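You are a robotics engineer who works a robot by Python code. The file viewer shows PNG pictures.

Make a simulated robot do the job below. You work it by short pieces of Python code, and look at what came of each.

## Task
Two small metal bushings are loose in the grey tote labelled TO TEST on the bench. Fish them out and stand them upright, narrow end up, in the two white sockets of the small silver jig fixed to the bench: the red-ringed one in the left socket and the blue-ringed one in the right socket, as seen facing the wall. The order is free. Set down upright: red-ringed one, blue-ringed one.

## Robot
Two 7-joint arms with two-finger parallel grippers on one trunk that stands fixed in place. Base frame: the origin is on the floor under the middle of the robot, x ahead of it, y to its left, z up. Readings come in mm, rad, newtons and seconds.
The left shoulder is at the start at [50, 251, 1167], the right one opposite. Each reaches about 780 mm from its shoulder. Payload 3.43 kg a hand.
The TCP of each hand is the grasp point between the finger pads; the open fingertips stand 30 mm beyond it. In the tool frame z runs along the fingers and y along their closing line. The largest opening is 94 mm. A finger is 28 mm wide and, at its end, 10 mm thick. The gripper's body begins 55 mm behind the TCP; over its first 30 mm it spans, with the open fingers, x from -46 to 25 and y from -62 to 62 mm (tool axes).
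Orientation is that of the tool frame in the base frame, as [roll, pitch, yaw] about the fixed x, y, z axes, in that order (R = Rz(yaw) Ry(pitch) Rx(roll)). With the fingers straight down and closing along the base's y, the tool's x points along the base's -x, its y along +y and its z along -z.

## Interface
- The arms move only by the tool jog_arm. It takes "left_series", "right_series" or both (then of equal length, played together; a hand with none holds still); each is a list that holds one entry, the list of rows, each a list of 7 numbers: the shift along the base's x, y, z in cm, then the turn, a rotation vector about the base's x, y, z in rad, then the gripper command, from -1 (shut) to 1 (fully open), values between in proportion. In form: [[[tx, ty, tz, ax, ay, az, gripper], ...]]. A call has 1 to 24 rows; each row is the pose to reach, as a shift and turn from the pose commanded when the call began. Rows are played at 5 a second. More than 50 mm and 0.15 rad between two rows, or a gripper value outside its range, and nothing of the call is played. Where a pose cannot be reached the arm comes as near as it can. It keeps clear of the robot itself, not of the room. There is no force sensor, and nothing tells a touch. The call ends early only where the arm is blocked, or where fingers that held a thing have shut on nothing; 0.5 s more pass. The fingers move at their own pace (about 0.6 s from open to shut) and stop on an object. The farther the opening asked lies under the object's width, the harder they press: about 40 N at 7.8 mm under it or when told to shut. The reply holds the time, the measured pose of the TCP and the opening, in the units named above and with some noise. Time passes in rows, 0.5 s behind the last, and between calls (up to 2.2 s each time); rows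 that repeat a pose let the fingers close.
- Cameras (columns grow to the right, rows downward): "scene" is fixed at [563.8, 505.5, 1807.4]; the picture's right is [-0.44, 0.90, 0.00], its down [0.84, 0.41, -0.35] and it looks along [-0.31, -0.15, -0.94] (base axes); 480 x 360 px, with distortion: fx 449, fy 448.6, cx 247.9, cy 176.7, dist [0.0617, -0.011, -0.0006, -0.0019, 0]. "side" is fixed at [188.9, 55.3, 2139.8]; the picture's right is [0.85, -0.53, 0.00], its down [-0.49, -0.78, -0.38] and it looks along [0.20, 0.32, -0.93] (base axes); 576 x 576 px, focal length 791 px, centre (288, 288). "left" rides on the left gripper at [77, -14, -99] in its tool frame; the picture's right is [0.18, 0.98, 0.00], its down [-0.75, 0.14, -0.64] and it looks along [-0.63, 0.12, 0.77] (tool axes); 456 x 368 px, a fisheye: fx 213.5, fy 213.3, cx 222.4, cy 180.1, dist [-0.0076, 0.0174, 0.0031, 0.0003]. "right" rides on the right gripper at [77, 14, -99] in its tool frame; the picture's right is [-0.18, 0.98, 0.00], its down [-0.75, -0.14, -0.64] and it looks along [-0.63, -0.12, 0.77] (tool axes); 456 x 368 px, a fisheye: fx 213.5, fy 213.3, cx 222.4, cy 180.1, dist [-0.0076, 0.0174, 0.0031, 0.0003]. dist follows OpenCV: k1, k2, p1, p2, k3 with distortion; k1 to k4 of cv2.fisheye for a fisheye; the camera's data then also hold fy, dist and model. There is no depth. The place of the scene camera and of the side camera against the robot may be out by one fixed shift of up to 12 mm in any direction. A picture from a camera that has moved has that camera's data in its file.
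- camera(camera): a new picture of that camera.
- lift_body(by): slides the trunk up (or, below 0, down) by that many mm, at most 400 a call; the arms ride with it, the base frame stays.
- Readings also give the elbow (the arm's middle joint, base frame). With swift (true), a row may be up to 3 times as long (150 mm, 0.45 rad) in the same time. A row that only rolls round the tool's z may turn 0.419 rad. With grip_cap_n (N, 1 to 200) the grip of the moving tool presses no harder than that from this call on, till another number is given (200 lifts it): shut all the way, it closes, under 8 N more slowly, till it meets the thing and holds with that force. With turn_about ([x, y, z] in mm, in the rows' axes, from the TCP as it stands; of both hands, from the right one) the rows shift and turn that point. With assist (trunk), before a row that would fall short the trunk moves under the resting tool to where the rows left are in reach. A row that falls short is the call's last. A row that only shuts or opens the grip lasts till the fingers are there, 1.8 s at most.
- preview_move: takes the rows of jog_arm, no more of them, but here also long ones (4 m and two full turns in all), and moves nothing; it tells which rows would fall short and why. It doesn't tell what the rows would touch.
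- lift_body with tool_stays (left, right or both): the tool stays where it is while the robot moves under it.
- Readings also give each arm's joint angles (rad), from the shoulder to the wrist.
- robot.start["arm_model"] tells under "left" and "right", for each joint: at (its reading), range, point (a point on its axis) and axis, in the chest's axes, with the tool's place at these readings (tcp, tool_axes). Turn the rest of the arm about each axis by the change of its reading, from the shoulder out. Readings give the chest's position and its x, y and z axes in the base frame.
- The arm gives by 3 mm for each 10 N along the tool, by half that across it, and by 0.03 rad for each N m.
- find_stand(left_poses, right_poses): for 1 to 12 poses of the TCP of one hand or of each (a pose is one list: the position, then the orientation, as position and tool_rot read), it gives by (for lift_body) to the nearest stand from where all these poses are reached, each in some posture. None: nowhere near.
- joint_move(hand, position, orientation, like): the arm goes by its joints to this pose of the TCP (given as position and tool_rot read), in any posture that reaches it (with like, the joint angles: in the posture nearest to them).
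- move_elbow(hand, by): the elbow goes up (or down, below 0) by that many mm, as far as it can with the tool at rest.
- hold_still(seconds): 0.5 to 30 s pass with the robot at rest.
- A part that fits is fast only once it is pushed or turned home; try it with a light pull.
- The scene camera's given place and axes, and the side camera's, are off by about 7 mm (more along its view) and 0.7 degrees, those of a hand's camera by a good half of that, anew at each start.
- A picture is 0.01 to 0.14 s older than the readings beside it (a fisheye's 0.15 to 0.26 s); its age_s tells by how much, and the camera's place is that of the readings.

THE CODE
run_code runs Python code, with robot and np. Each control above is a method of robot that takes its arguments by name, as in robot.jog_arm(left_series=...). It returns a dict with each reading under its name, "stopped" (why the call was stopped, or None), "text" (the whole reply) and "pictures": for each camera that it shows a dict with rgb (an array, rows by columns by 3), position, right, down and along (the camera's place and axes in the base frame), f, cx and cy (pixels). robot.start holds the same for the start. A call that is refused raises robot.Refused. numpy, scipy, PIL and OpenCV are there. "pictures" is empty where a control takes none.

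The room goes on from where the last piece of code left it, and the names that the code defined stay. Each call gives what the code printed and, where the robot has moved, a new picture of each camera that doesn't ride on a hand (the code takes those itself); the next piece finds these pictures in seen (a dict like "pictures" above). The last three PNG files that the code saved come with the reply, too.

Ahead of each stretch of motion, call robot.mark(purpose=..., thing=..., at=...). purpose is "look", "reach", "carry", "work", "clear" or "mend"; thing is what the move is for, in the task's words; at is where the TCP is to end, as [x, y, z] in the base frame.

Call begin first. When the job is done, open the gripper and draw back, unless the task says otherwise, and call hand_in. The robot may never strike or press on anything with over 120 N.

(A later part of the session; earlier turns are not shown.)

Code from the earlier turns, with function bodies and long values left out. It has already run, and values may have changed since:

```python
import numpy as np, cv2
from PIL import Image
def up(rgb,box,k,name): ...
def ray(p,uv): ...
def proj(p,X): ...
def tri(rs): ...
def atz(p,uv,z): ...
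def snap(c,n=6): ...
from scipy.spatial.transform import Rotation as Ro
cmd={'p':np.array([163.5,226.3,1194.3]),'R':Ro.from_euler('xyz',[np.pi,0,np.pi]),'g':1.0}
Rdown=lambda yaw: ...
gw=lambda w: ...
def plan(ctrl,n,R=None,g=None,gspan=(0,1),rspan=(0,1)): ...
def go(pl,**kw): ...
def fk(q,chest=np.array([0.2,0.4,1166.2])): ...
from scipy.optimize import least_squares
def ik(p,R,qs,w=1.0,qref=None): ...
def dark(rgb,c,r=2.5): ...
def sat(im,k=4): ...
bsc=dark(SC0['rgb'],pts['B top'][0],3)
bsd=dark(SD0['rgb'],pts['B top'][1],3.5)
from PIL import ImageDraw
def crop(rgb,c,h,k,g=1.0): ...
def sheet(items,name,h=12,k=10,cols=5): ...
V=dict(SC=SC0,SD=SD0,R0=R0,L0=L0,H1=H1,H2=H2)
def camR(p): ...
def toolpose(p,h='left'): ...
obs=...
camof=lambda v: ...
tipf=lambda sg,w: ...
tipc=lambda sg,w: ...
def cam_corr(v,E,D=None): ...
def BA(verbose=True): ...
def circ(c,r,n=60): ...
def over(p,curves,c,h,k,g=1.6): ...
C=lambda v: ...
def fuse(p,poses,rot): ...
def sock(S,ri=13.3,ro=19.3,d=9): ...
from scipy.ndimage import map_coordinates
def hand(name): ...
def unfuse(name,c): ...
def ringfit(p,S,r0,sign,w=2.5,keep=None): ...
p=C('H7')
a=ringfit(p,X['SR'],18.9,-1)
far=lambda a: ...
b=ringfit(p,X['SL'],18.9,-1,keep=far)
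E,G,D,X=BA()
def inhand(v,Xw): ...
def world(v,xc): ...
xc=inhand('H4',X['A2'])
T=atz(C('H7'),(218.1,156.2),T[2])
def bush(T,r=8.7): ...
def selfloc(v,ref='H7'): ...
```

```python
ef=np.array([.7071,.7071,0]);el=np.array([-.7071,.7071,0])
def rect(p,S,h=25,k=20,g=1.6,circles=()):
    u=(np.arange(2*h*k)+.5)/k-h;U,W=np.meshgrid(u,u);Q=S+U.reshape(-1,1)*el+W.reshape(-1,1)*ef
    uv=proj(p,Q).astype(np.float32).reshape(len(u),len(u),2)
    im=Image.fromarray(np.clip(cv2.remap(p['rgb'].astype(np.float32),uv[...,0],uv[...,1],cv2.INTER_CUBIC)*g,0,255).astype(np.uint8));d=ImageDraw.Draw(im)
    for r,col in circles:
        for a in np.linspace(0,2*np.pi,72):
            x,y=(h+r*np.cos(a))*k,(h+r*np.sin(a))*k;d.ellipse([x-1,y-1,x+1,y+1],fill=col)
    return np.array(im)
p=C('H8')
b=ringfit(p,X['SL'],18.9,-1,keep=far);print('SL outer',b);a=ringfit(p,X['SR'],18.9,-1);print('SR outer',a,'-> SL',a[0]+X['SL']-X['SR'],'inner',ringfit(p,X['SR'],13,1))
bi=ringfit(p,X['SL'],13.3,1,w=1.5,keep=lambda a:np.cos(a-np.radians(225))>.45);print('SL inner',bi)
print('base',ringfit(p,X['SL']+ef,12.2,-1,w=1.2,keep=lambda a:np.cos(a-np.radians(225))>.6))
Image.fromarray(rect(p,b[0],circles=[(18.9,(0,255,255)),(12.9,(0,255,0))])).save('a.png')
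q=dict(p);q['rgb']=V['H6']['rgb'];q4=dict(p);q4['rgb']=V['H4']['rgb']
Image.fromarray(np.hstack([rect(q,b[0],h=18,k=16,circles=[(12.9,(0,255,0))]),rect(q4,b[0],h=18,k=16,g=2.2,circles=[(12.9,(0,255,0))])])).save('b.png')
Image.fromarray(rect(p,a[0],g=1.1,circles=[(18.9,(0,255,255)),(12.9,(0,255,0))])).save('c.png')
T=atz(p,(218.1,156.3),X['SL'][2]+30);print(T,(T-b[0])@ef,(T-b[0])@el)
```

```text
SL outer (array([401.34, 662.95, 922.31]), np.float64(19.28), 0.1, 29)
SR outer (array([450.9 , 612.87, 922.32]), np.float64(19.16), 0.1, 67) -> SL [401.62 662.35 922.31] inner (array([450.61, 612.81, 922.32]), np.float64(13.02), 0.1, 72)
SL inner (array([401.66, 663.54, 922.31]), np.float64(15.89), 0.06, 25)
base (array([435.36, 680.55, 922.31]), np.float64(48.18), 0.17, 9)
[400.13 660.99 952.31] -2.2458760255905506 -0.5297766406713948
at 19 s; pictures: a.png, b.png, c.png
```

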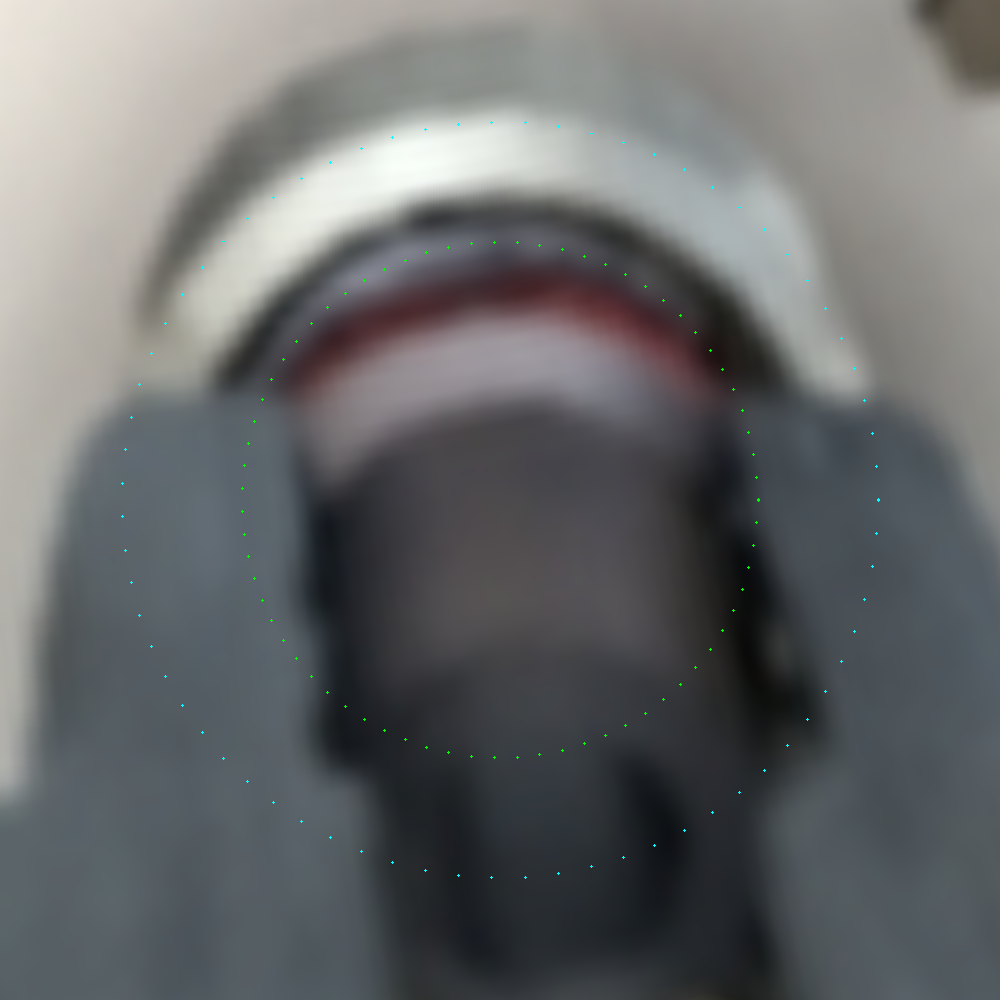

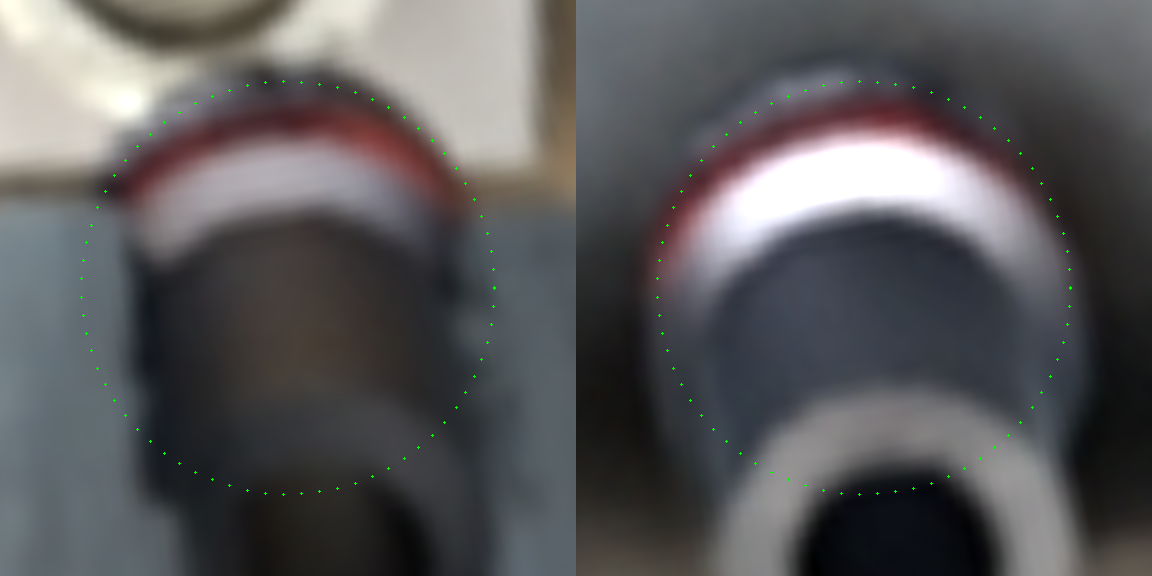

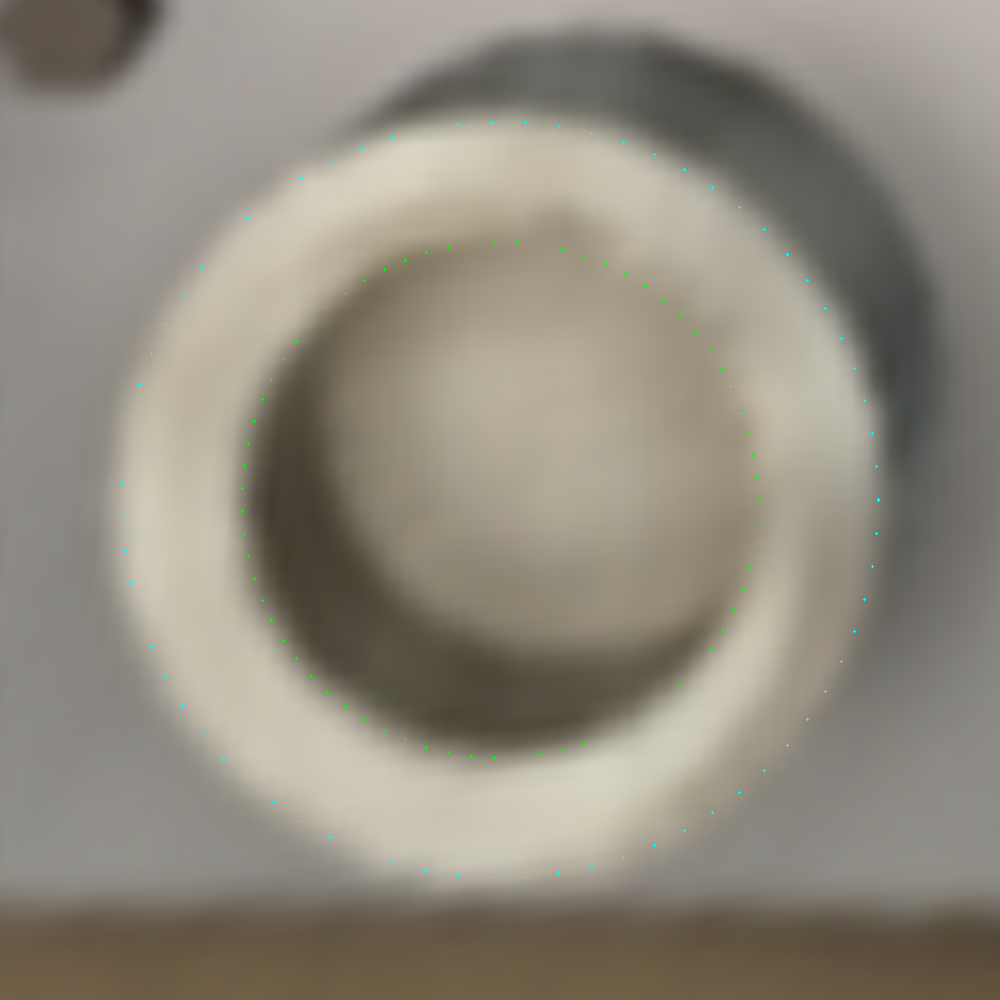

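```python
robot.mark(purpose="mend",thing="red-ringed bushing",at=[401.9,664.7,967])
go(plan([[401.8,663.3,965],[401.9,664.7,967]],4))
def align(v,n='SL',pix=(218.1,156.3),other='SR'):
    p=C(v);b=ringfit(p,X[n],18.9,-1,keep=far);print(n,'outer',b);S=b[0]
    if other:
        a=ringfit(p,X[other],18.9,-1);print(other,a,'->',a[0]+X[n]-X[other])
    t=toolpose(V[v])[0];T=atz(p,pix,t[2]-12.8);print('held top',T,'offset ef,el',((T-S)@ef).round(2),((T-S)@el).round(2))
    return rect(p,S,k=14,circles=[(18.9,(0,255,255)),(12.9,(0,255,0))])
hand('H9');Image.fromarray(align('H9')).save('a.png')
```

```text
stopped None | cmd [401.9 664.7 967. ]
time_s: 20.3
left_position: [402.4, 663.9, 965.9]
left_tool_rot: [-3.141, -0.003, -2.357]
left_grip_width: 17.6
left_joint angles: [1.705, 1.307, -1.817, 0.911, -1.471, 1.501, -2.761]
left_elbow: [146.7, 531.5, 1174.0]
right_position: [339.2, 37.4, 1148.1]
right_tool_rot: [3.139, 0.0, -3.14]
right_grip_width: 94.0
right_joint angles: [2.044, 0.056, -1.504, 1.569, -1.098, 1.655, -1.593]
right_elbow: [317.6, -248.9, 1303.2]
left joints allow a turn about the tool's z of: [0.175, -5.76]
trunk travel left (down, up): [-382.0, 49.0]
chest position: [0.0, 0.4, 1167.1]
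chest axes: [[1.0, 0.0, -0.0001], [0.0, 1.0, 0.0], [0.0001, 0.0, 1.0]]
H9 cam-derived [403.3  663.48 966.84] fused [402.85 663.69 966.37]
SL outer (array([401.46, 662.26, 922.31]), np.float64(19.2), 0.11, 31)
SR (array([451.56, 612.14, 922.32]), np.float64(19.24), 0.1, 66) -> [402.28 661.62 922.31]
held top [400.46 661.61 953.57] offset ef,el -1.16 0.25
at 20 s; pictures: scene, side, a.png
```

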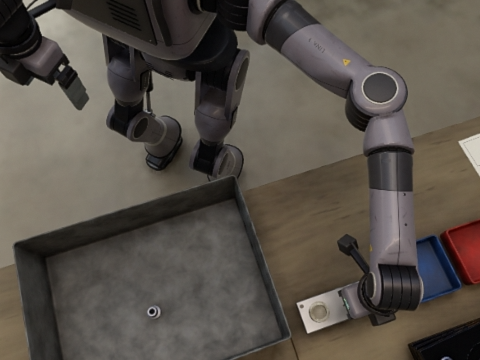

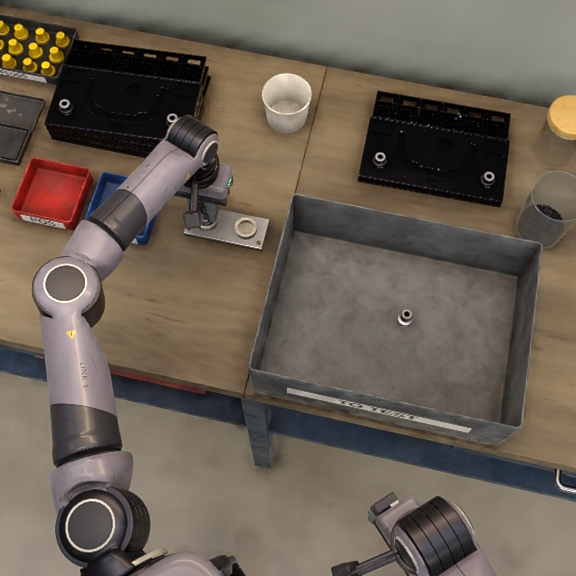

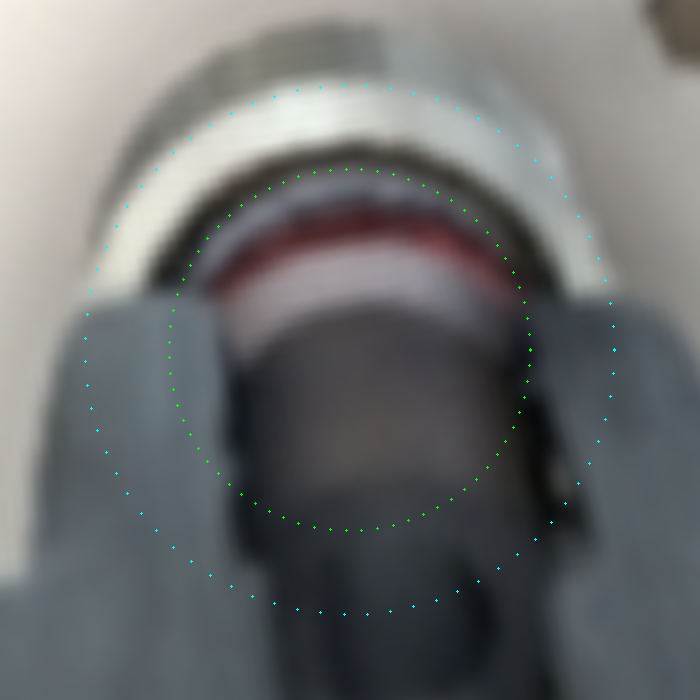

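```python
robot.mark(purpose="carry",thing="red-ringed bushing",at=[403.0,665.4,957])
go(plan([[403.0,665.4,967],[403.0,665.4,965.5],[403.0,665.4,957]],6))
hand('H10');Image.fromarray(align('H10')).save('a.png')
V['SD10']=snap('side');Image.fromarray(np.hstack([crop(V['SD8']['rgb'],(206,210),25,11,1.3),crop(V['SD10']['rgb'],(206,210),25,11,1.3)])).save('b.png')
```

```text
stopped None | cmd [403.  665.4 957. ]
time_s: 21.6
left_position: [403.3, 664.1, 964.9]
left_tool_rot: [-3.134, 0.004, -2.358]
left_grip_width: 17.2
left_joint angles: [1.689, 1.302, -1.813, 0.899, -1.461, 1.487, -2.77]
left_elbow: [146.0, 533.0, 1176.9]
right_position: [337.8, 36.4, 1148.3]
right_tool_rot: [3.139, 0.002, -3.14]
right_grip_width: 94.0
right_joint angles: [2.042, 0.056, -1.506, 1.571, -1.1, 1.655, -1.592]
right_elbow: [317.6, -248.9, 1303.2]
left joints allow a turn about the tool's z of: [0.175, -5.76]
trunk travel left (down, up): [-382.0, 49.0]
chest position: [-1.4, -1.0, 1168.1]
chest axes: [[1.0, 0.0, 0.0012], [0.0, 1.0, 0.0015], [-0.0012, -0.0015, 1.0]]
H10 cam-derived [403.76 663.39 965.47] fused [403.53 663.74 965.18]
SL outer (array([401.27, 662.03, 922.31]), np.float64(19.31), 0.07, 31)
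SR (array([451.14, 611.81, 922.32]), np.float64(19.24), 0.1, 70) -> [401.86 661.29 922.31]
held top [401.24 661.64 952.38] offset ef,el -0.3 -0.26
at 22 s; pictures: scene, side, a.png, b.png
```

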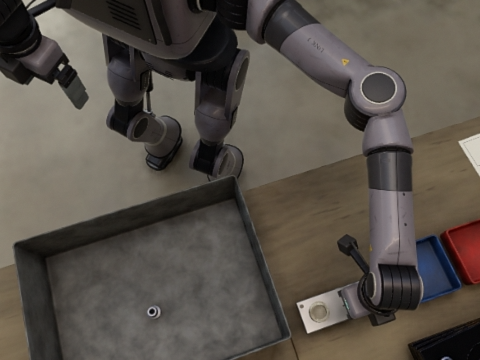

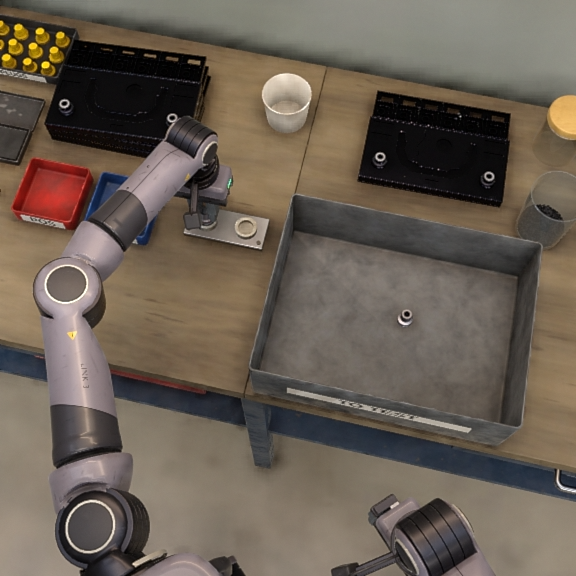

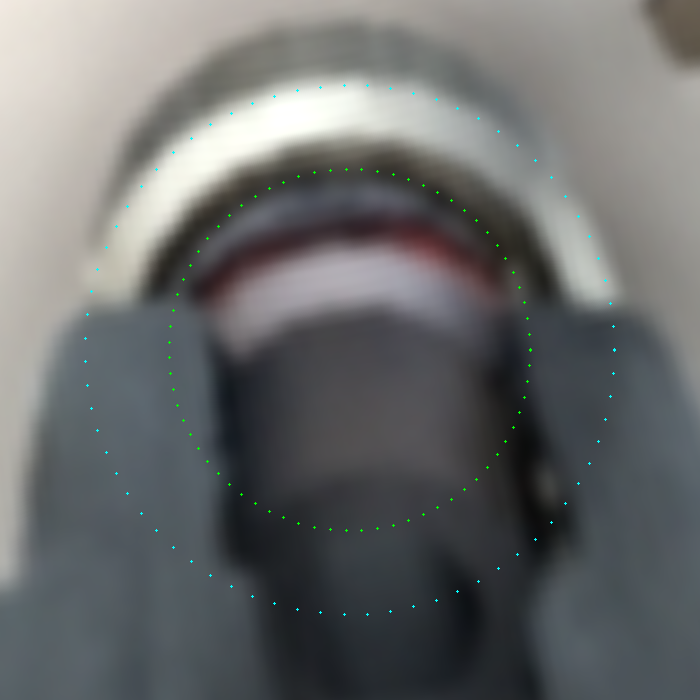

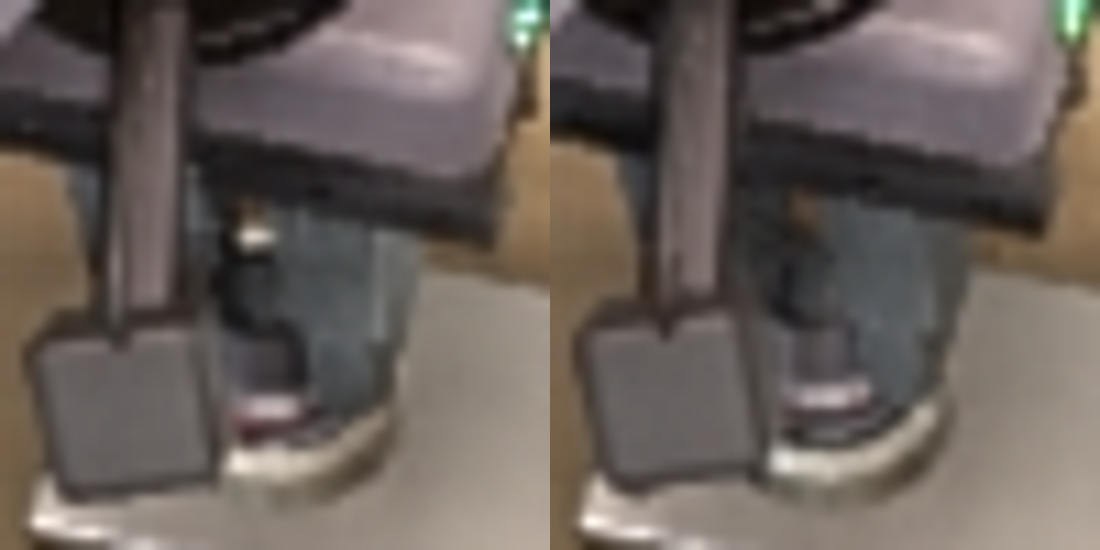

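```python
cs=[(13,(0,255,0)),(15,(255,255,0)),(19,(0,255,255))]
def stretch(im):
    f=im.astype(float);return np.clip(f,0,255).astype(np.uint8)
t1=[rect(C('H6'),X['SL'],h=24,k=9,g=1.2,circles=cs),rect(C('H6'),X['SR'],h=24,k=9,g=1.2,circles=cs),rect(C('H10'),np.array([451.14,611.81,922.3]),h=24,k=9,g=1.2,circles=cs)]
t2=[rect(C('SC'),X['SL'],h=24,k=9,g=1.2,circles=cs),rect(C('SC'),X['SR'],h=24,k=9,g=1.2,circles=cs),rect(C('SD'),X['SL'],h=24,k=9,g=1.1,circles=cs)]
Image.fromarray(np.vstack([np.hstack(t1),np.hstack(t2)])).save('a.png')
cs=[(12,(0,255,0)),(14,(255,255,0))]
dz=np.array([0,0,20.])
t1=[rect(C('H4'),X['A2']-dz,h=18,k=12,g=2.5,circles=cs),rect(C('H2'),X['A']-dz,h=18,k=12,g=1.8,circles=cs),rect(C('H1'),X['A']-dz,h=18,k=12,g=1.8,circles=cs)]
t2=[rect(C('H3'),X['B']-dz,h=18,k=12,g=1.6,circles=cs),rect(C('H2'),X['B']-dz,h=18,k=12,g=1.6,circles=cs),rect(C('H5'),X['B']-dz,h=18,k=12,g=1.8,circles=cs)]
Image.fromarray(np.vstack([np.hstack(t1),np.hstack(t2)])).save('b.png')
Image.fromarray(np.hstack([crop(V['H5']['rgb'],(145,145),30,10,1.8),crop(V['H3']['rgb'],(98,178),25,12,1.5)])).save('c.png')
```

```text
at 22 s; pictures: a.png, b.png, c.png
```

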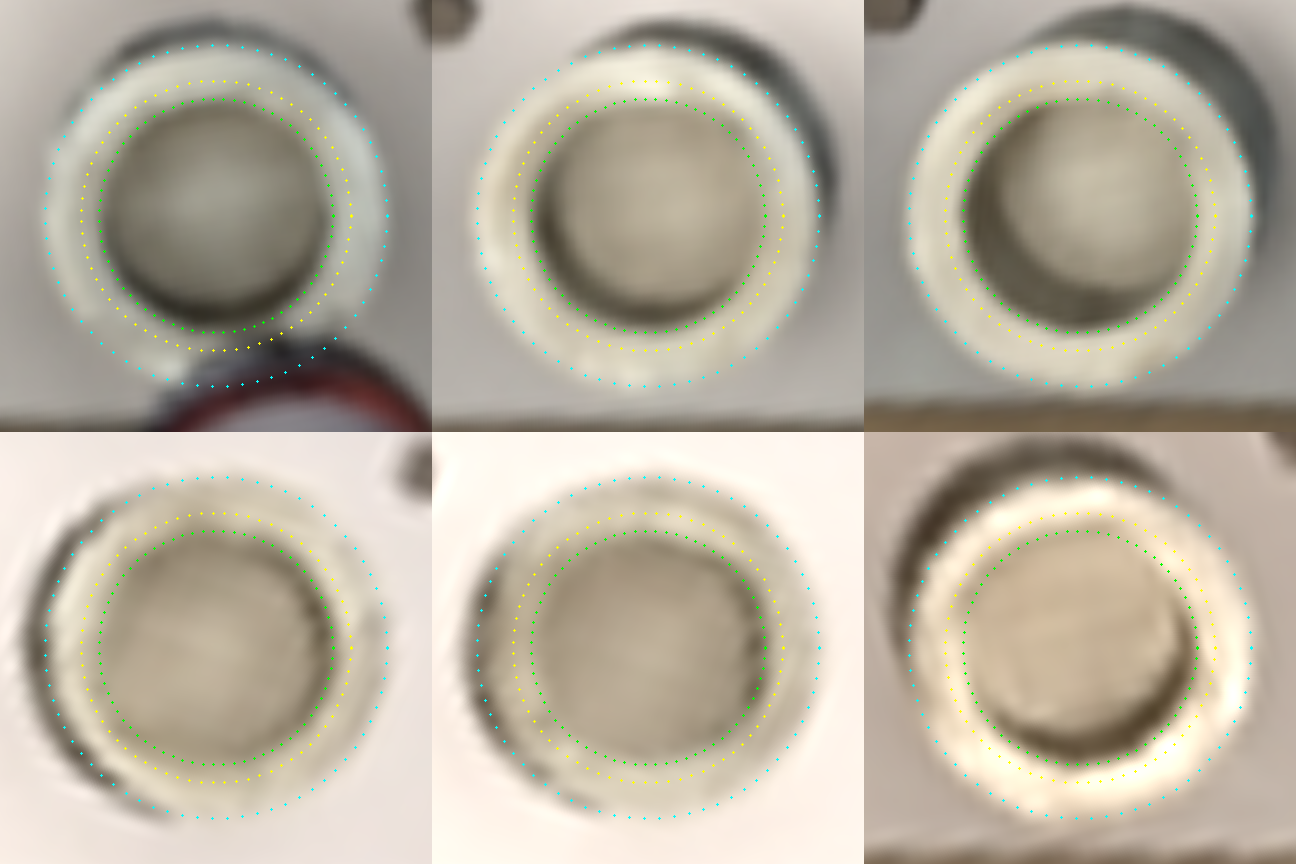

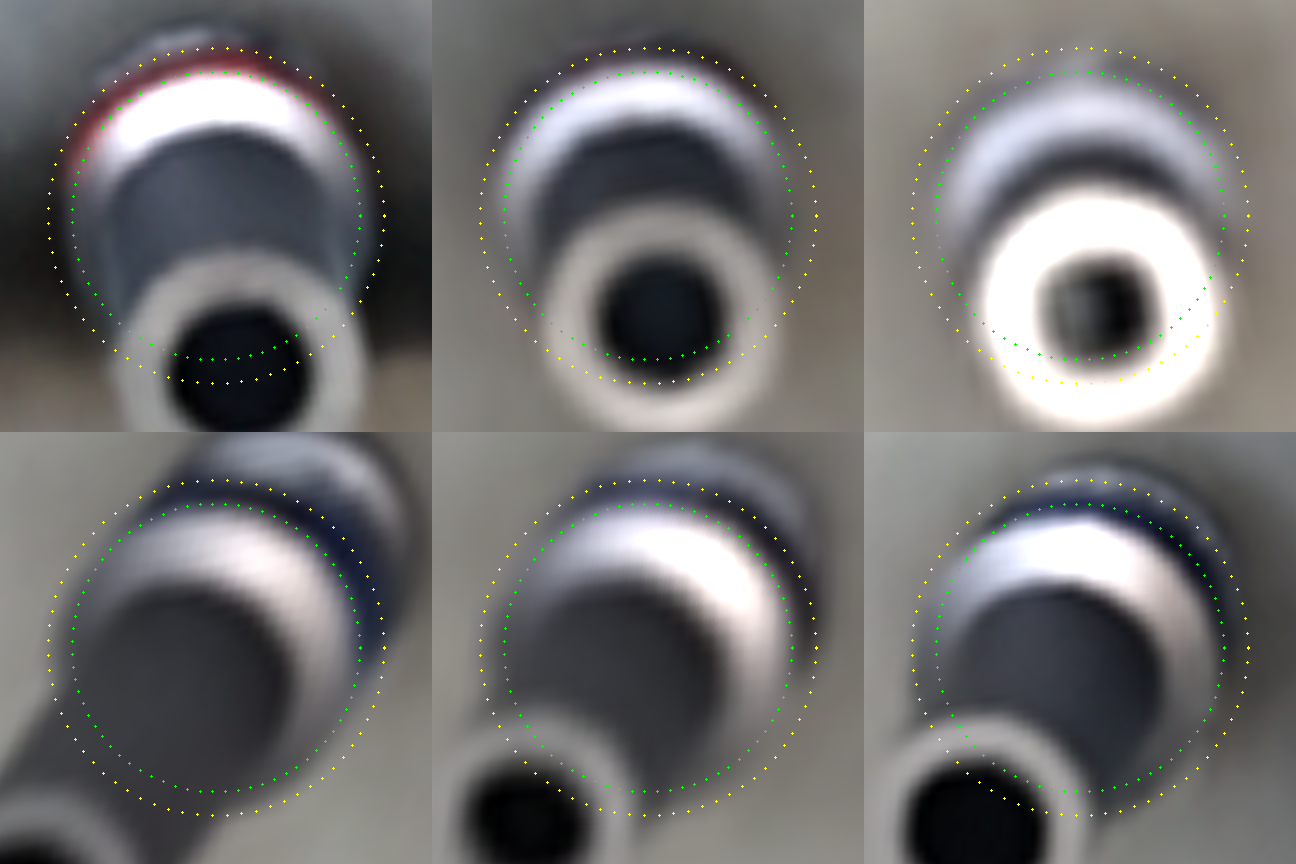

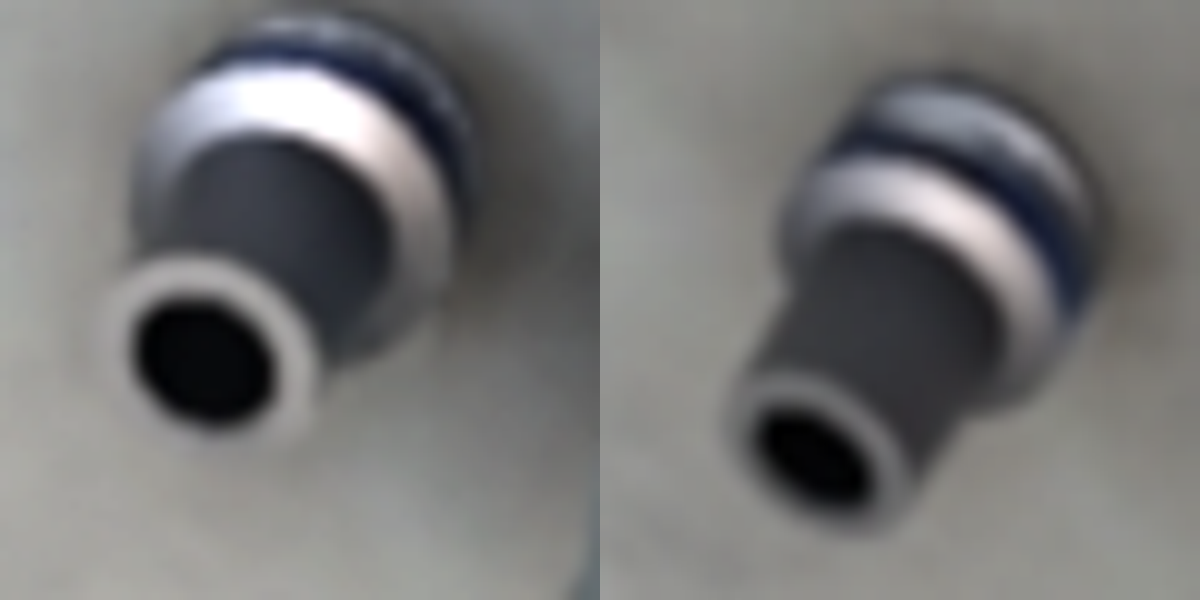

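```python
robot.mark(purpose="mend",thing="red-ringed bushing",at=[401.8,664.3,963])
go(plan([[402.8,665.2,965],[401.8,664.3,964.5],[401.8,664.3,963]],5))
hand('H11');Image.fromarray(align('H11')).save('a.png')
```

```text
stopped None | cmd [401.8 664.3 963. ]
time_s: 22.9
left_position: [402.7, 665.1, 962.7]
left_tool_rot: [-3.14, -0.002, -2.358]
left_grip_width: 17.2
left_joint angles: [1.695, 1.307, -1.813, 0.911, -1.468, 1.494, -2.765]
left_elbow: [145.5, 533.8, 1175.3]
right_position: [339.2, 38.4, 1146.3]
right_tool_rot: [3.14, 0.001, 3.141]
right_grip_width: 94.0
right_joint angles: [2.044, 0.056, -1.504, 1.569, -1.098, 1.655, -1.593]
right_elbow: [317.6, -248.9, 1303.2]
left joints allow a turn about the tool's z of: [0.175, -5.76]
trunk travel left (down, up): [-382.0, 49.0]
chest position: [-1.0, 0.5, 1167.4]
chest axes: [[1.0, 0.0, -0.0002], [0.0, 1.0, -0.0001], [0.0002, 0.0001, 1.0]]
H11 cam-derived [403.19 665.15 964.21] fused [402.95 665.12 963.45]
SL outer (array([400.05, 662.51, 922.31]), np.float64(19.04), 0.09, 32)
SR (array([449.37, 612.94, 922.32]), np.float64(18.97), 0.1, 70) -> [400.1  662.42 922.31]
held top [400.57 663.03 950.65] offset ef,el 0.74 -0.0
at 23 s; pictures: scene, side, a.png
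```

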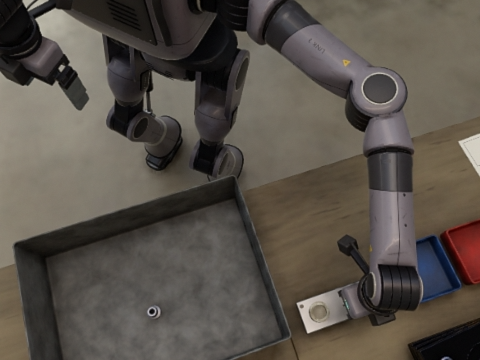

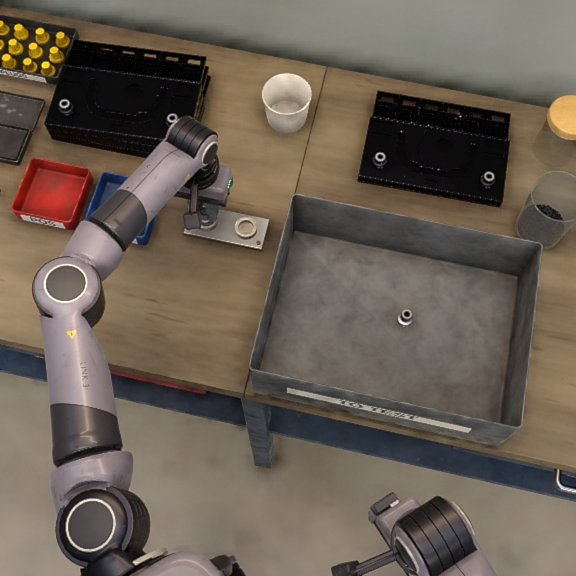

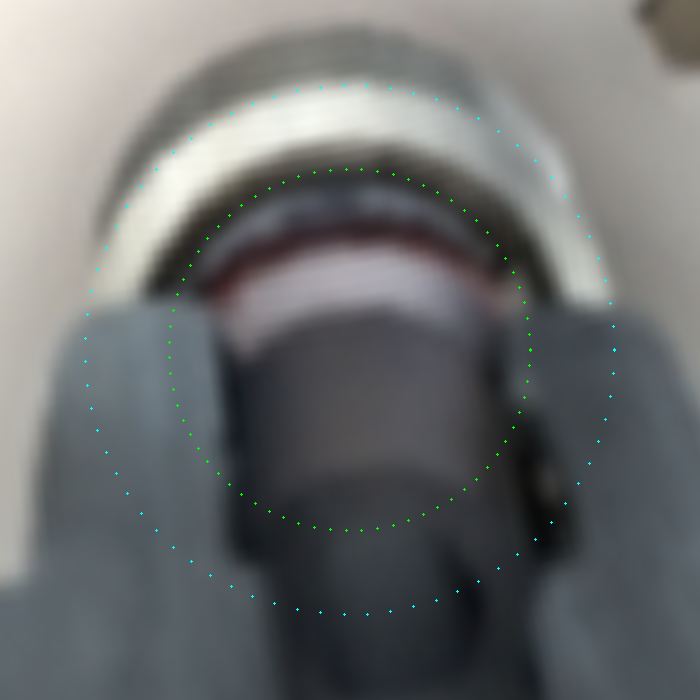

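```python
from scipy.ndimage import gaussian_filter
def feat(rgb):
    g=np.log(rgb.astype(float).mean(2)+15);return gaussian_filter(g,1.0)-gaussian_filter(g,4)
def reg(ref,v,base_pix=(218.1,156.3),excl=None):
    p=C(ref);F0=feat(V[ref]['rgb']);F1=feat(V[v]['rgb'])
    gy,gx=np.gradient(F0);m=np.hypot(gx,gy)>0.012
    Y,Xx=np.nonzero(m);ok=(Y<200)&(Y>20)&(Xx>60)&(Xx<420)&~((Xx>155)&(Xx<290)&(Y>116));Y,Xx=Y[ok],Xx[ok]
    Q=[];I=[]
    for y,x in zip(Y,Xx):
        q=atz(p,(x,y),X['SL'][2])
        if np.linalg.norm(q-X['SL'])<17.5: continue
        if min(np.linalg.norm(q-X['SL']),np.linalg.norm(q-X['SR']))>21:
            q=atz(p,(x,y),911.5);d=q-(X['SL']+X['SR'])/2
            if abs(d@el)>73 or abs(d@ef)>33:
                q=atz(p,(x,y),915);d=q-X['SL']
                if not(60<d@el<200 and -90<d@ef<60): continue
        Q.append(q);I.append(F0[y,x])
    Q=np.array(Q);I=np.array(I);B=X['SL'].copy()
    def f(z,F):
        Qm=Ro.from_rotvec(-z[3:]*.005).apply(Q-B-z[:3])+B;u=proj(p,Qm)
        return np.r_[(map_coordinates(F,[u[:,1],u[:,0]],order=1)-I)/.02,z[3:]*3]
    z=np.r_[toolpose(V[v])[0]-toolpose(V[ref])[0],0,0,0]+1e-3
    r=least_squares(f,z,args=(F1,),loss='soft_l1',diff_step=None,x_scale=1.)
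    z=r.x;print(v,'base shift ef %.2f el %.2f z %.2f'%(z[:3]@ef,z[:3]@el,z[2]),'rot mrad ef,el,z',np.array([z[3:]@ef,z[3:]@el,z[5]])*5,'rms',np.sqrt(np.mean(r.fun**2)).round(2),len(Q));return z
for v in('H7','H8','H9','H10'): reg('H11',v)
Image.fromarray(np.hstack([crop(V[v]['rgb'],(219,145),30,7,1.8) for v in('H5','H8','H11')])).save('a.png')
```

```text
H7 base shift ef -2.67 el 0.33 z 10.43 rot mrad ef,el,z [ 1.46 -1.25  2.13] rms 1.97 11876
H8 base shift ef -1.73 el -0.47 z 0.11 rot mrad ef,el,z [ 1.14 -5.25  1.6 ] rms 1.39 11876
H9 base shift ef -1.01 el 0.39 z 0.91 rot mrad ef,el,z [3.46 1.03 1.9 ] rms 1.21 11876
H10 base shift ef 0.08 el -0.36 z 0.01 rot mrad ef,el,z [-2.25 -3.74  1.16] rms 0.95 11876
at 23 s; pictures: a.png
```

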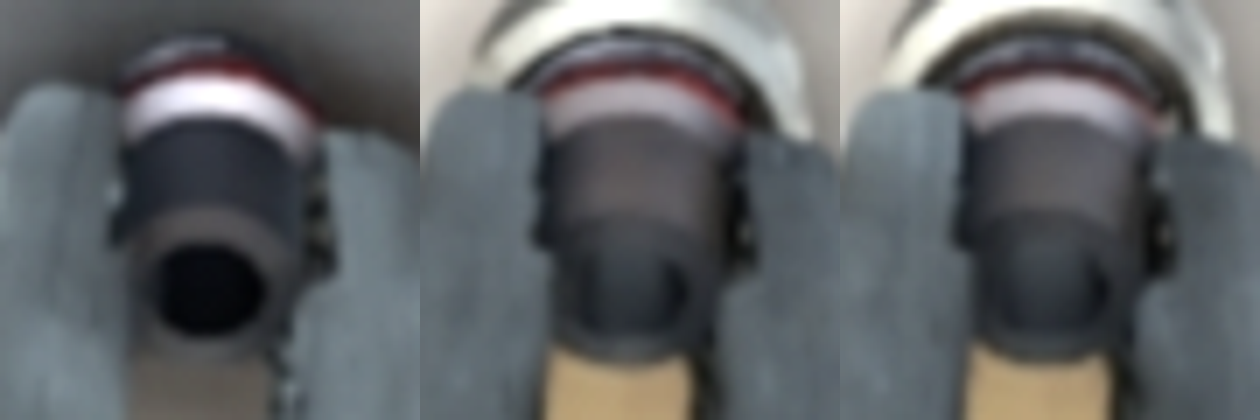

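```python
def sideview(p,T,k=16,g=1.8):
    d=T-p['position'];d[2]=0;d/=np.linalg.norm(d);sdir=np.cross(d,[0,0,1.])
    u=np.arange(-18,18,1/k);w=np.arange(-12,56,1/k*1.2);U,W=np.meshgrid(u,w);Q=T+U.reshape(-1,1)*sdir-W.reshape(-1,1)*np.array([0,0,1.])
    uv=proj(p,Q).astype(np.float32).reshape(len(w),len(u),2)
    im=Image.fromarray(np.clip(cv2.remap(p['rgb'].astype(np.float32),uv[...,0],uv[...,1],cv2.INTER_CUBIC)*g,0,255).astype(np.uint8));dr=ImageDraw.Draw(im)
    for x in(-12.5,12.5):
        for y in range(0,im.height,14): dr.point([(x+18)*k,y],fill=(0,255,0))
    return np.array(im)
out=[]
for v in('H3','H5','H2'):
    p=C(v);c=dark(p['rgb'],proj(p,X['B'])[0],{'H3':6.5,'H5':9,'H2':4.5}[v]);T=atz(p,c,X['B'][2]);print(v,c,T)
    cc=proj(p,T-[0,0,22])[0];h={'H3':18,'H5':22,'H2':18}[v]
    if v!='H2':
        out.append(np.vstack([crop(p['rgb'],cc,h,{18:14,22:11}[h],1.9)[:484,:484],over(p,[(circ(T-[0,0,19.5],12.5),(255,255,0)),(circ(T-[0,0,29],12.5),(255,0,255))],cc,h,{18:14,22:11}[h],1.9)[:484,:484]]))
p=C('H4');T=atz(p,obs['A2']['H4'],X['B'][2]);cc=proj(p,T-[0,0,22])[0]
out.append(np.vstack([crop(p['rgb'],cc,22,11,2.8),over(p,[(circ(T-[0,0,19.5],12.5),(255,255,0)),(circ(T-[0,0,29],12.5),(255,0,255))],cc,22,11,2.8)]))
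Image.fromarray(np.hstack(out)).save('a.png')
for hh in(27,28,29,30,31,32):
    bp=proj(p,T-[0,0,hh])[0]+[.4,.3];o=[]
    for v in('H8','H11'):
        q=C(v);S=ringfit(q,X['SL'],18.9,-1,keep=far)[0];d=atz(q,bp,S[2])-S;o+=[d@ef,d@el]
    print(hh,bp,np.array(o))
```

```text
H3 [ 90.42 190.74] [587.61 332.7  931.23]
H5 [134.95 150.76] [589.51 333.11 931.23]
H2 [119.99 152.96] [588.24 332.67 931.23]
27 [218.59 136.14] [-0.38 -0.22  1.49  0.14]
28 [218.6  135.51] [-0.91 -0.3   0.97  0.07]
29 [218.62 134.89] [-1.43 -0.37  0.45 -0.01]
30 [218.63 134.28] [-1.95 -0.45 -0.06 -0.09]
31 [218.65 133.67] [-2.46 -0.53 -0.56 -0.16]
32 [218.66 133.07] [-2.96 -0.6  -1.06 -0.24]
at 23 s; pictures: a.png
```

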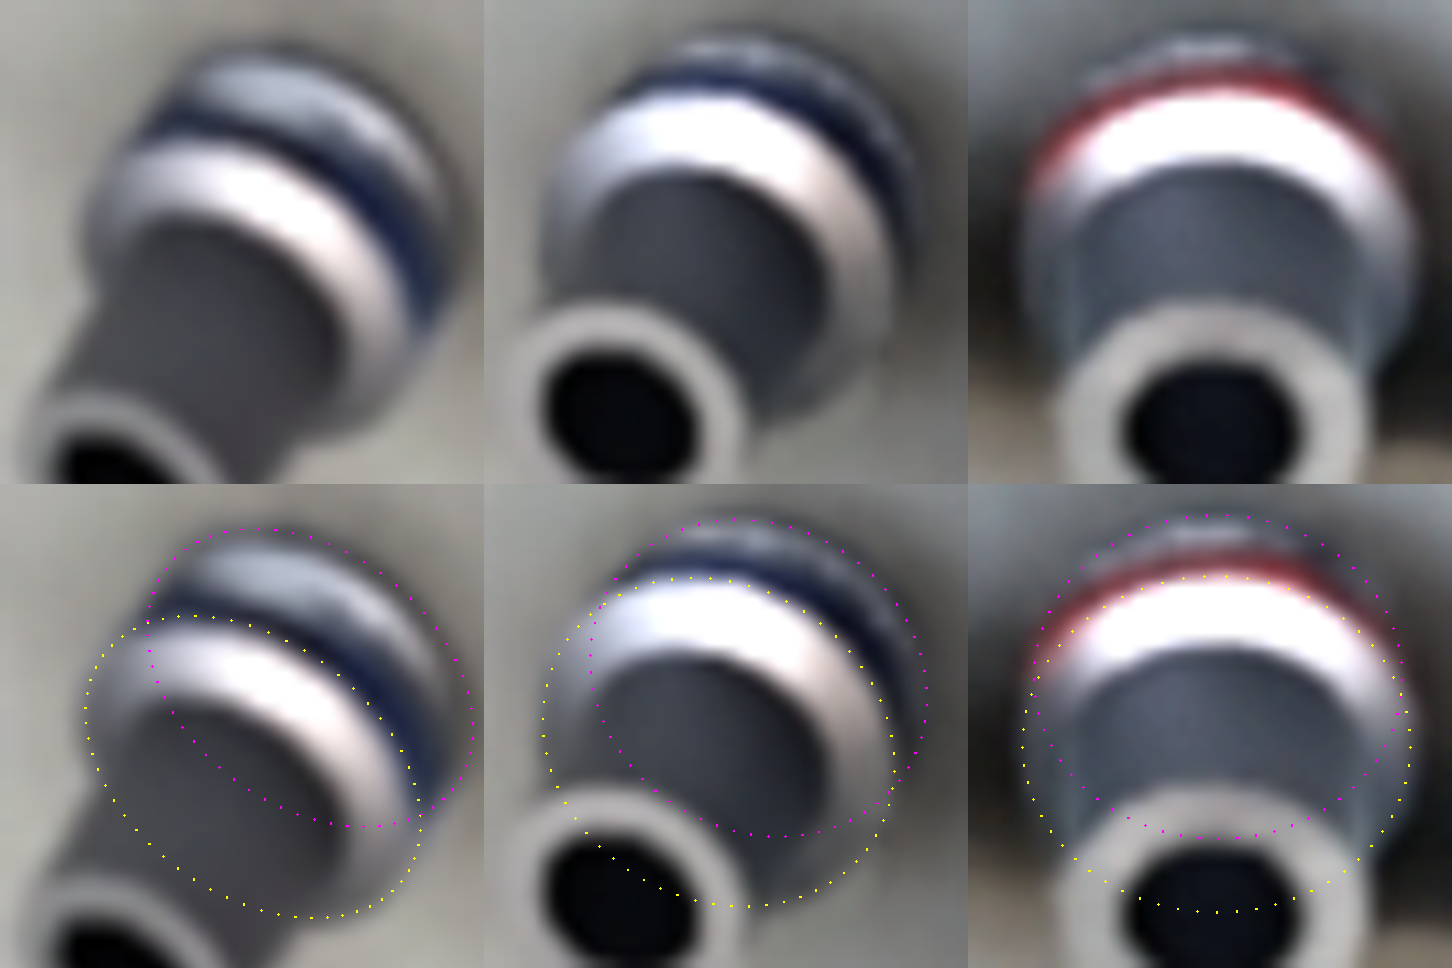

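```python
t=cmd['p']-1.5*ef+[0,0,-2.0]
go(plan([cmd['p']-1.0*ef+[0,0,-0.3],t],5))
hand('H12');Image.fromarray(align('H12')).save('a.png');z=reg('H11','H12')
```

```text
stopped None | cmd [400.74 663.24 961.  ]
time_s: 23.9
left_position: [401.4, 663.6, 962.2]
left_tool_rot: [-3.14, 0.001, -2.358]
left_grip_width: 17.2
left_joint angles: [1.688, 1.312, -1.813, 0.918, -1.468, 1.484, -2.759]
left_elbow: [146.5, 534.2, 1173.4]
right_position: [339.2, 38.4, 1146.2]
right_tool_rot: [3.14, 0.001, 3.141]
right_grip_width: 94.0
right_joint angles: [2.042, 0.056, -1.504, 1.569, -1.098, 1.655, -1.592]
right_elbow: [317.6, -248.9, 1303.2]
left joints allow a turn about the tool's z of: [0.175, -5.76]
trunk travel left (down, up): [-382.0, 49.0]
chest position: [-0.9, 0.5, 1167.5]
chest axes: [[1.0, 0.0, -0.0003], [0.0, 1.0, -0.0001], [0.0003, 0.0001, 1.0]]
H12 cam-derived [402.99 664.35 961.44] fused [402.2  663.97 961.82]
SL outer (array([400.89, 662.69, 922.31]), np.float64(19.57), 0.1, 26)
SR (array([450.67, 612.11, 922.32]), np.float64(19.2), 0.09, 70) -> [401.39 661.59 922.31]
held top [399.85 661.9  949.02] offset ef,el -1.3 0.18
H12 base shift ef -0.64 el 0.35 z -3.42 rot mrad ef,el,z [ 2.18 -4.01  2.72] rms 1.64 11876
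at 24 s; pictures: scene, side, a.png
```

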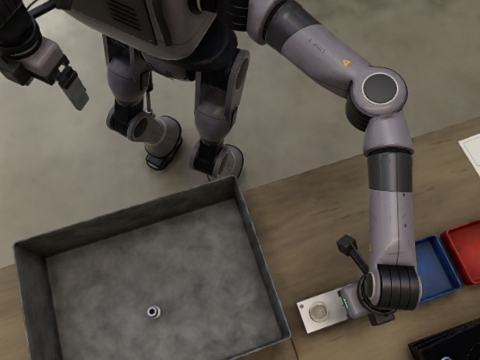

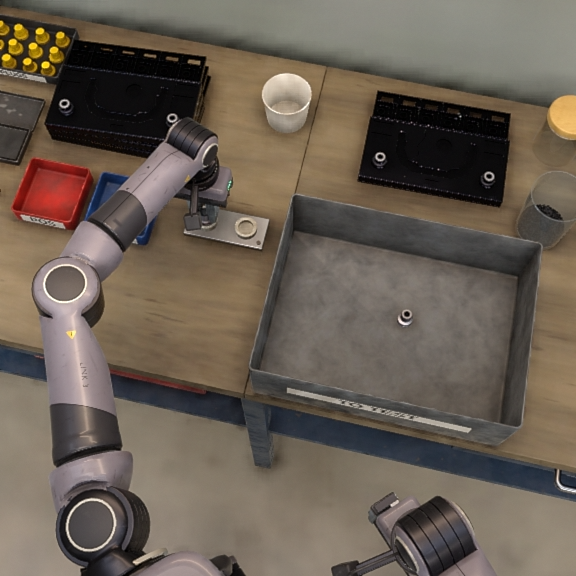

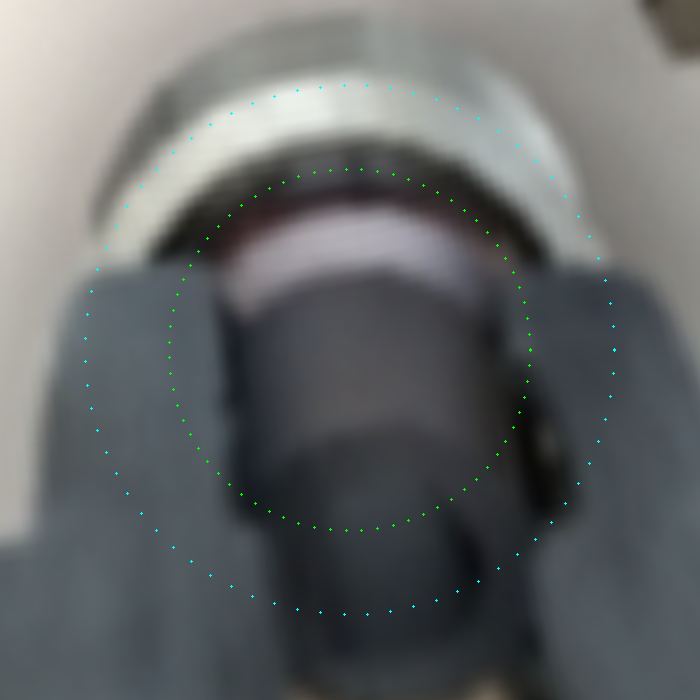

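```python
t=cmd['p']+[0,0,-7.0]
robot.mark(purpose="carry",thing="red-ringed bushing",at=[float(x) for x in t])
go(plan([t],4))
hand('H13');Image.fromarray(align('H13')).save('a.png');z=reg('H11','H13')
```

```text
stopped None | cmd [400.74 663.24 954.  ]
time_s: 24.8
left_position: [402.0, 664.7, 957.5]
left_tool_rot: [-3.14, 0.002, -2.358]
left_grip_width: 17.2
left_joint angles: [1.674, 1.309, -1.813, 0.915, -1.461, 1.47, -2.761]
left_elbow: [147.4, 535.7, 1171.7]
right_position: [339.2, 37.6, 1148.0]
right_tool_rot: [3.138, 0.001, 3.141]
right_grip_width: 94.0
right_joint angles: [2.042, 0.056, -1.506, 1.569, -1.1, 1.655, -1.592]
right_elbow: [317.6, -248.9, 1303.2]
left joints allow a turn about the tool's z of: [0.175, -5.76]
trunk travel left (down, up): [-382.0, 49.0]
chest position: [-1.3, 0.0, 1167.6]
chest axes: [[1.0, 0.0, 0.0002], [0.0, 1.0, 0.0005], [-0.0002, -0.0005, 1.0]]
H13 cam-derived [403.99 663.82 958.67] fused [402.99 664.26 958.09]
SL outer (array([401.83, 663.01, 922.31]), np.float64(19.46), 0.1, 24)
SR (array([451.88, 612.49, 922.32]), np.float64(19.35), 0.11, 72) -> [402.6  661.97 922.31]
held top [400.65 662.2  945.29] offset ef,el -1.41 0.25
H13 base shift ef -0.58 el 0.24 z -7.71 rot mrad ef,el,z [ 2.83 -5.46  3.63] rms 1.94 11876
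at 25 s; pictures: scene, side, a.png
```

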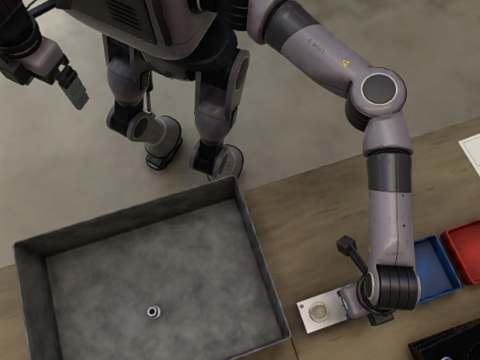

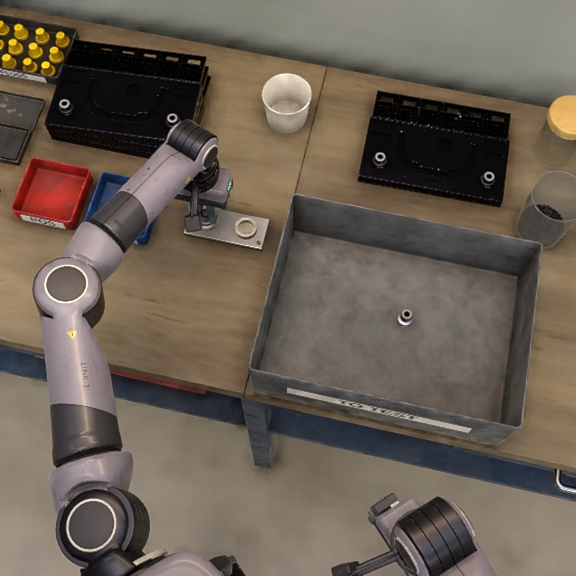

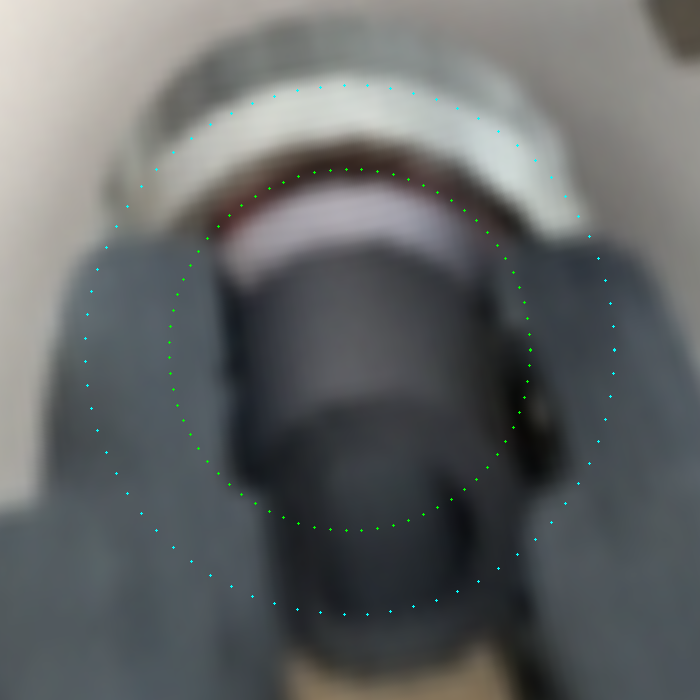

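```python
print('B still at',dark(seen['scene']['rgb'],bsc,3),bsc,dark(seen['side']['rgb'],bsd,3.5),bsd)
p=C('H5');dB=atz(p,(134.95,150.76),931.2)-atz(p,(218.1,156.2),931.2);tB=np.array([548.5,369.3,946])+dB;print(tB)
robot.mark(purpose="clear",thing="red-ringed bushing",at=[400.7,663.2,1010])
pl=plan([[400.74,663.24,1000],[400.74,663.24,1075],[430,580,1112],[510,440,1105],[tB[0]-8,tB[1]+8,1045],[tB[0],tB[1],985]],19,g=gw(40),gspan=(-1,0))
print(pl['pts'],robot.preview_move(left_series=[pl['rows']])['text'])
go(plan([cmd['p']],1,g=gw(40)))
hand('H14');Image.fromarray(crop(V['H14']['rgb'],(219,145),45,10,1.5)).save('a.png')
```

```text
B still at [151.45 311.06] [151.45 311.06] [406.47 313.64] [406.47 313.63]
[590.26 333.59 946.  ]
[[ 400.74  663.24  957.77]
 [ 400.74  663.24  968.97]
 [ 400.74  663.24  987.29]
 [ 400.74  663.24 1012.24]
 [ 400.83  663.   1043.13]
 [ 405.8   648.84 1075.04]
 [ 417.16  616.68 1095.58]
 [ 433.74  578.27 1105.72]
 [ 454.2   538.37 1109.  ]
 [ 476.55  498.63 1107.75]
 [ 499.49  460.36 1102.13]
 [ 522.12  425.15 1091.77]
 [ 543.44  394.49 1077.2 ]
 [ 561.81  369.6  1058.92]
 [ 575.21  351.92 1037.54]
 [ 583.49  341.41 1016.53]
 [ 587.83  336.23  999.52]
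 [ 589.74  334.13  988.69]
 [ 590.26  333.59  985.  ]] every row is in reach
stopped None | cmd [400.74 663.24 954.  ]
time_s: 25.8
left_position: [401.8, 663.9, 952.9]
left_tool_rot: [-3.141, 0.0, -2.355]
left_grip_width: 40.5
left_joint angles: [1.665, 1.311, -1.817, 0.918, -1.457, 1.466, -2.758]
left_elbow: [144.3, 535.1, 1172.4]
right_position: [339.2, 37.8, 1147.9]
right_tool_rot: [3.138, 0.001, 3.141]
right_grip_width: 94.0
right_joint angles: [2.042, 0.056, -1.504, 1.569, -1.098, 1.655, -1.593]
right_elbow: [317.6, -248.9, 1303.2]
left joints allow a turn about the tool's z of: [0.175, -5.76]
trunk travel left (down, up): [-382.0, 49.0]
chest position: [-1.2, 0.2, 1167.4]
chest axes: [[1.0, 0.0, 0.0001], [0.0, 1.0, 0.0003], [-0.0001, -0.0003, 1.0]]
H14 cam-derived [402.6  662.53 954.14] fused [402.2  663.21 953.52]
at 26 s; pictures: scene, side, a.png
```

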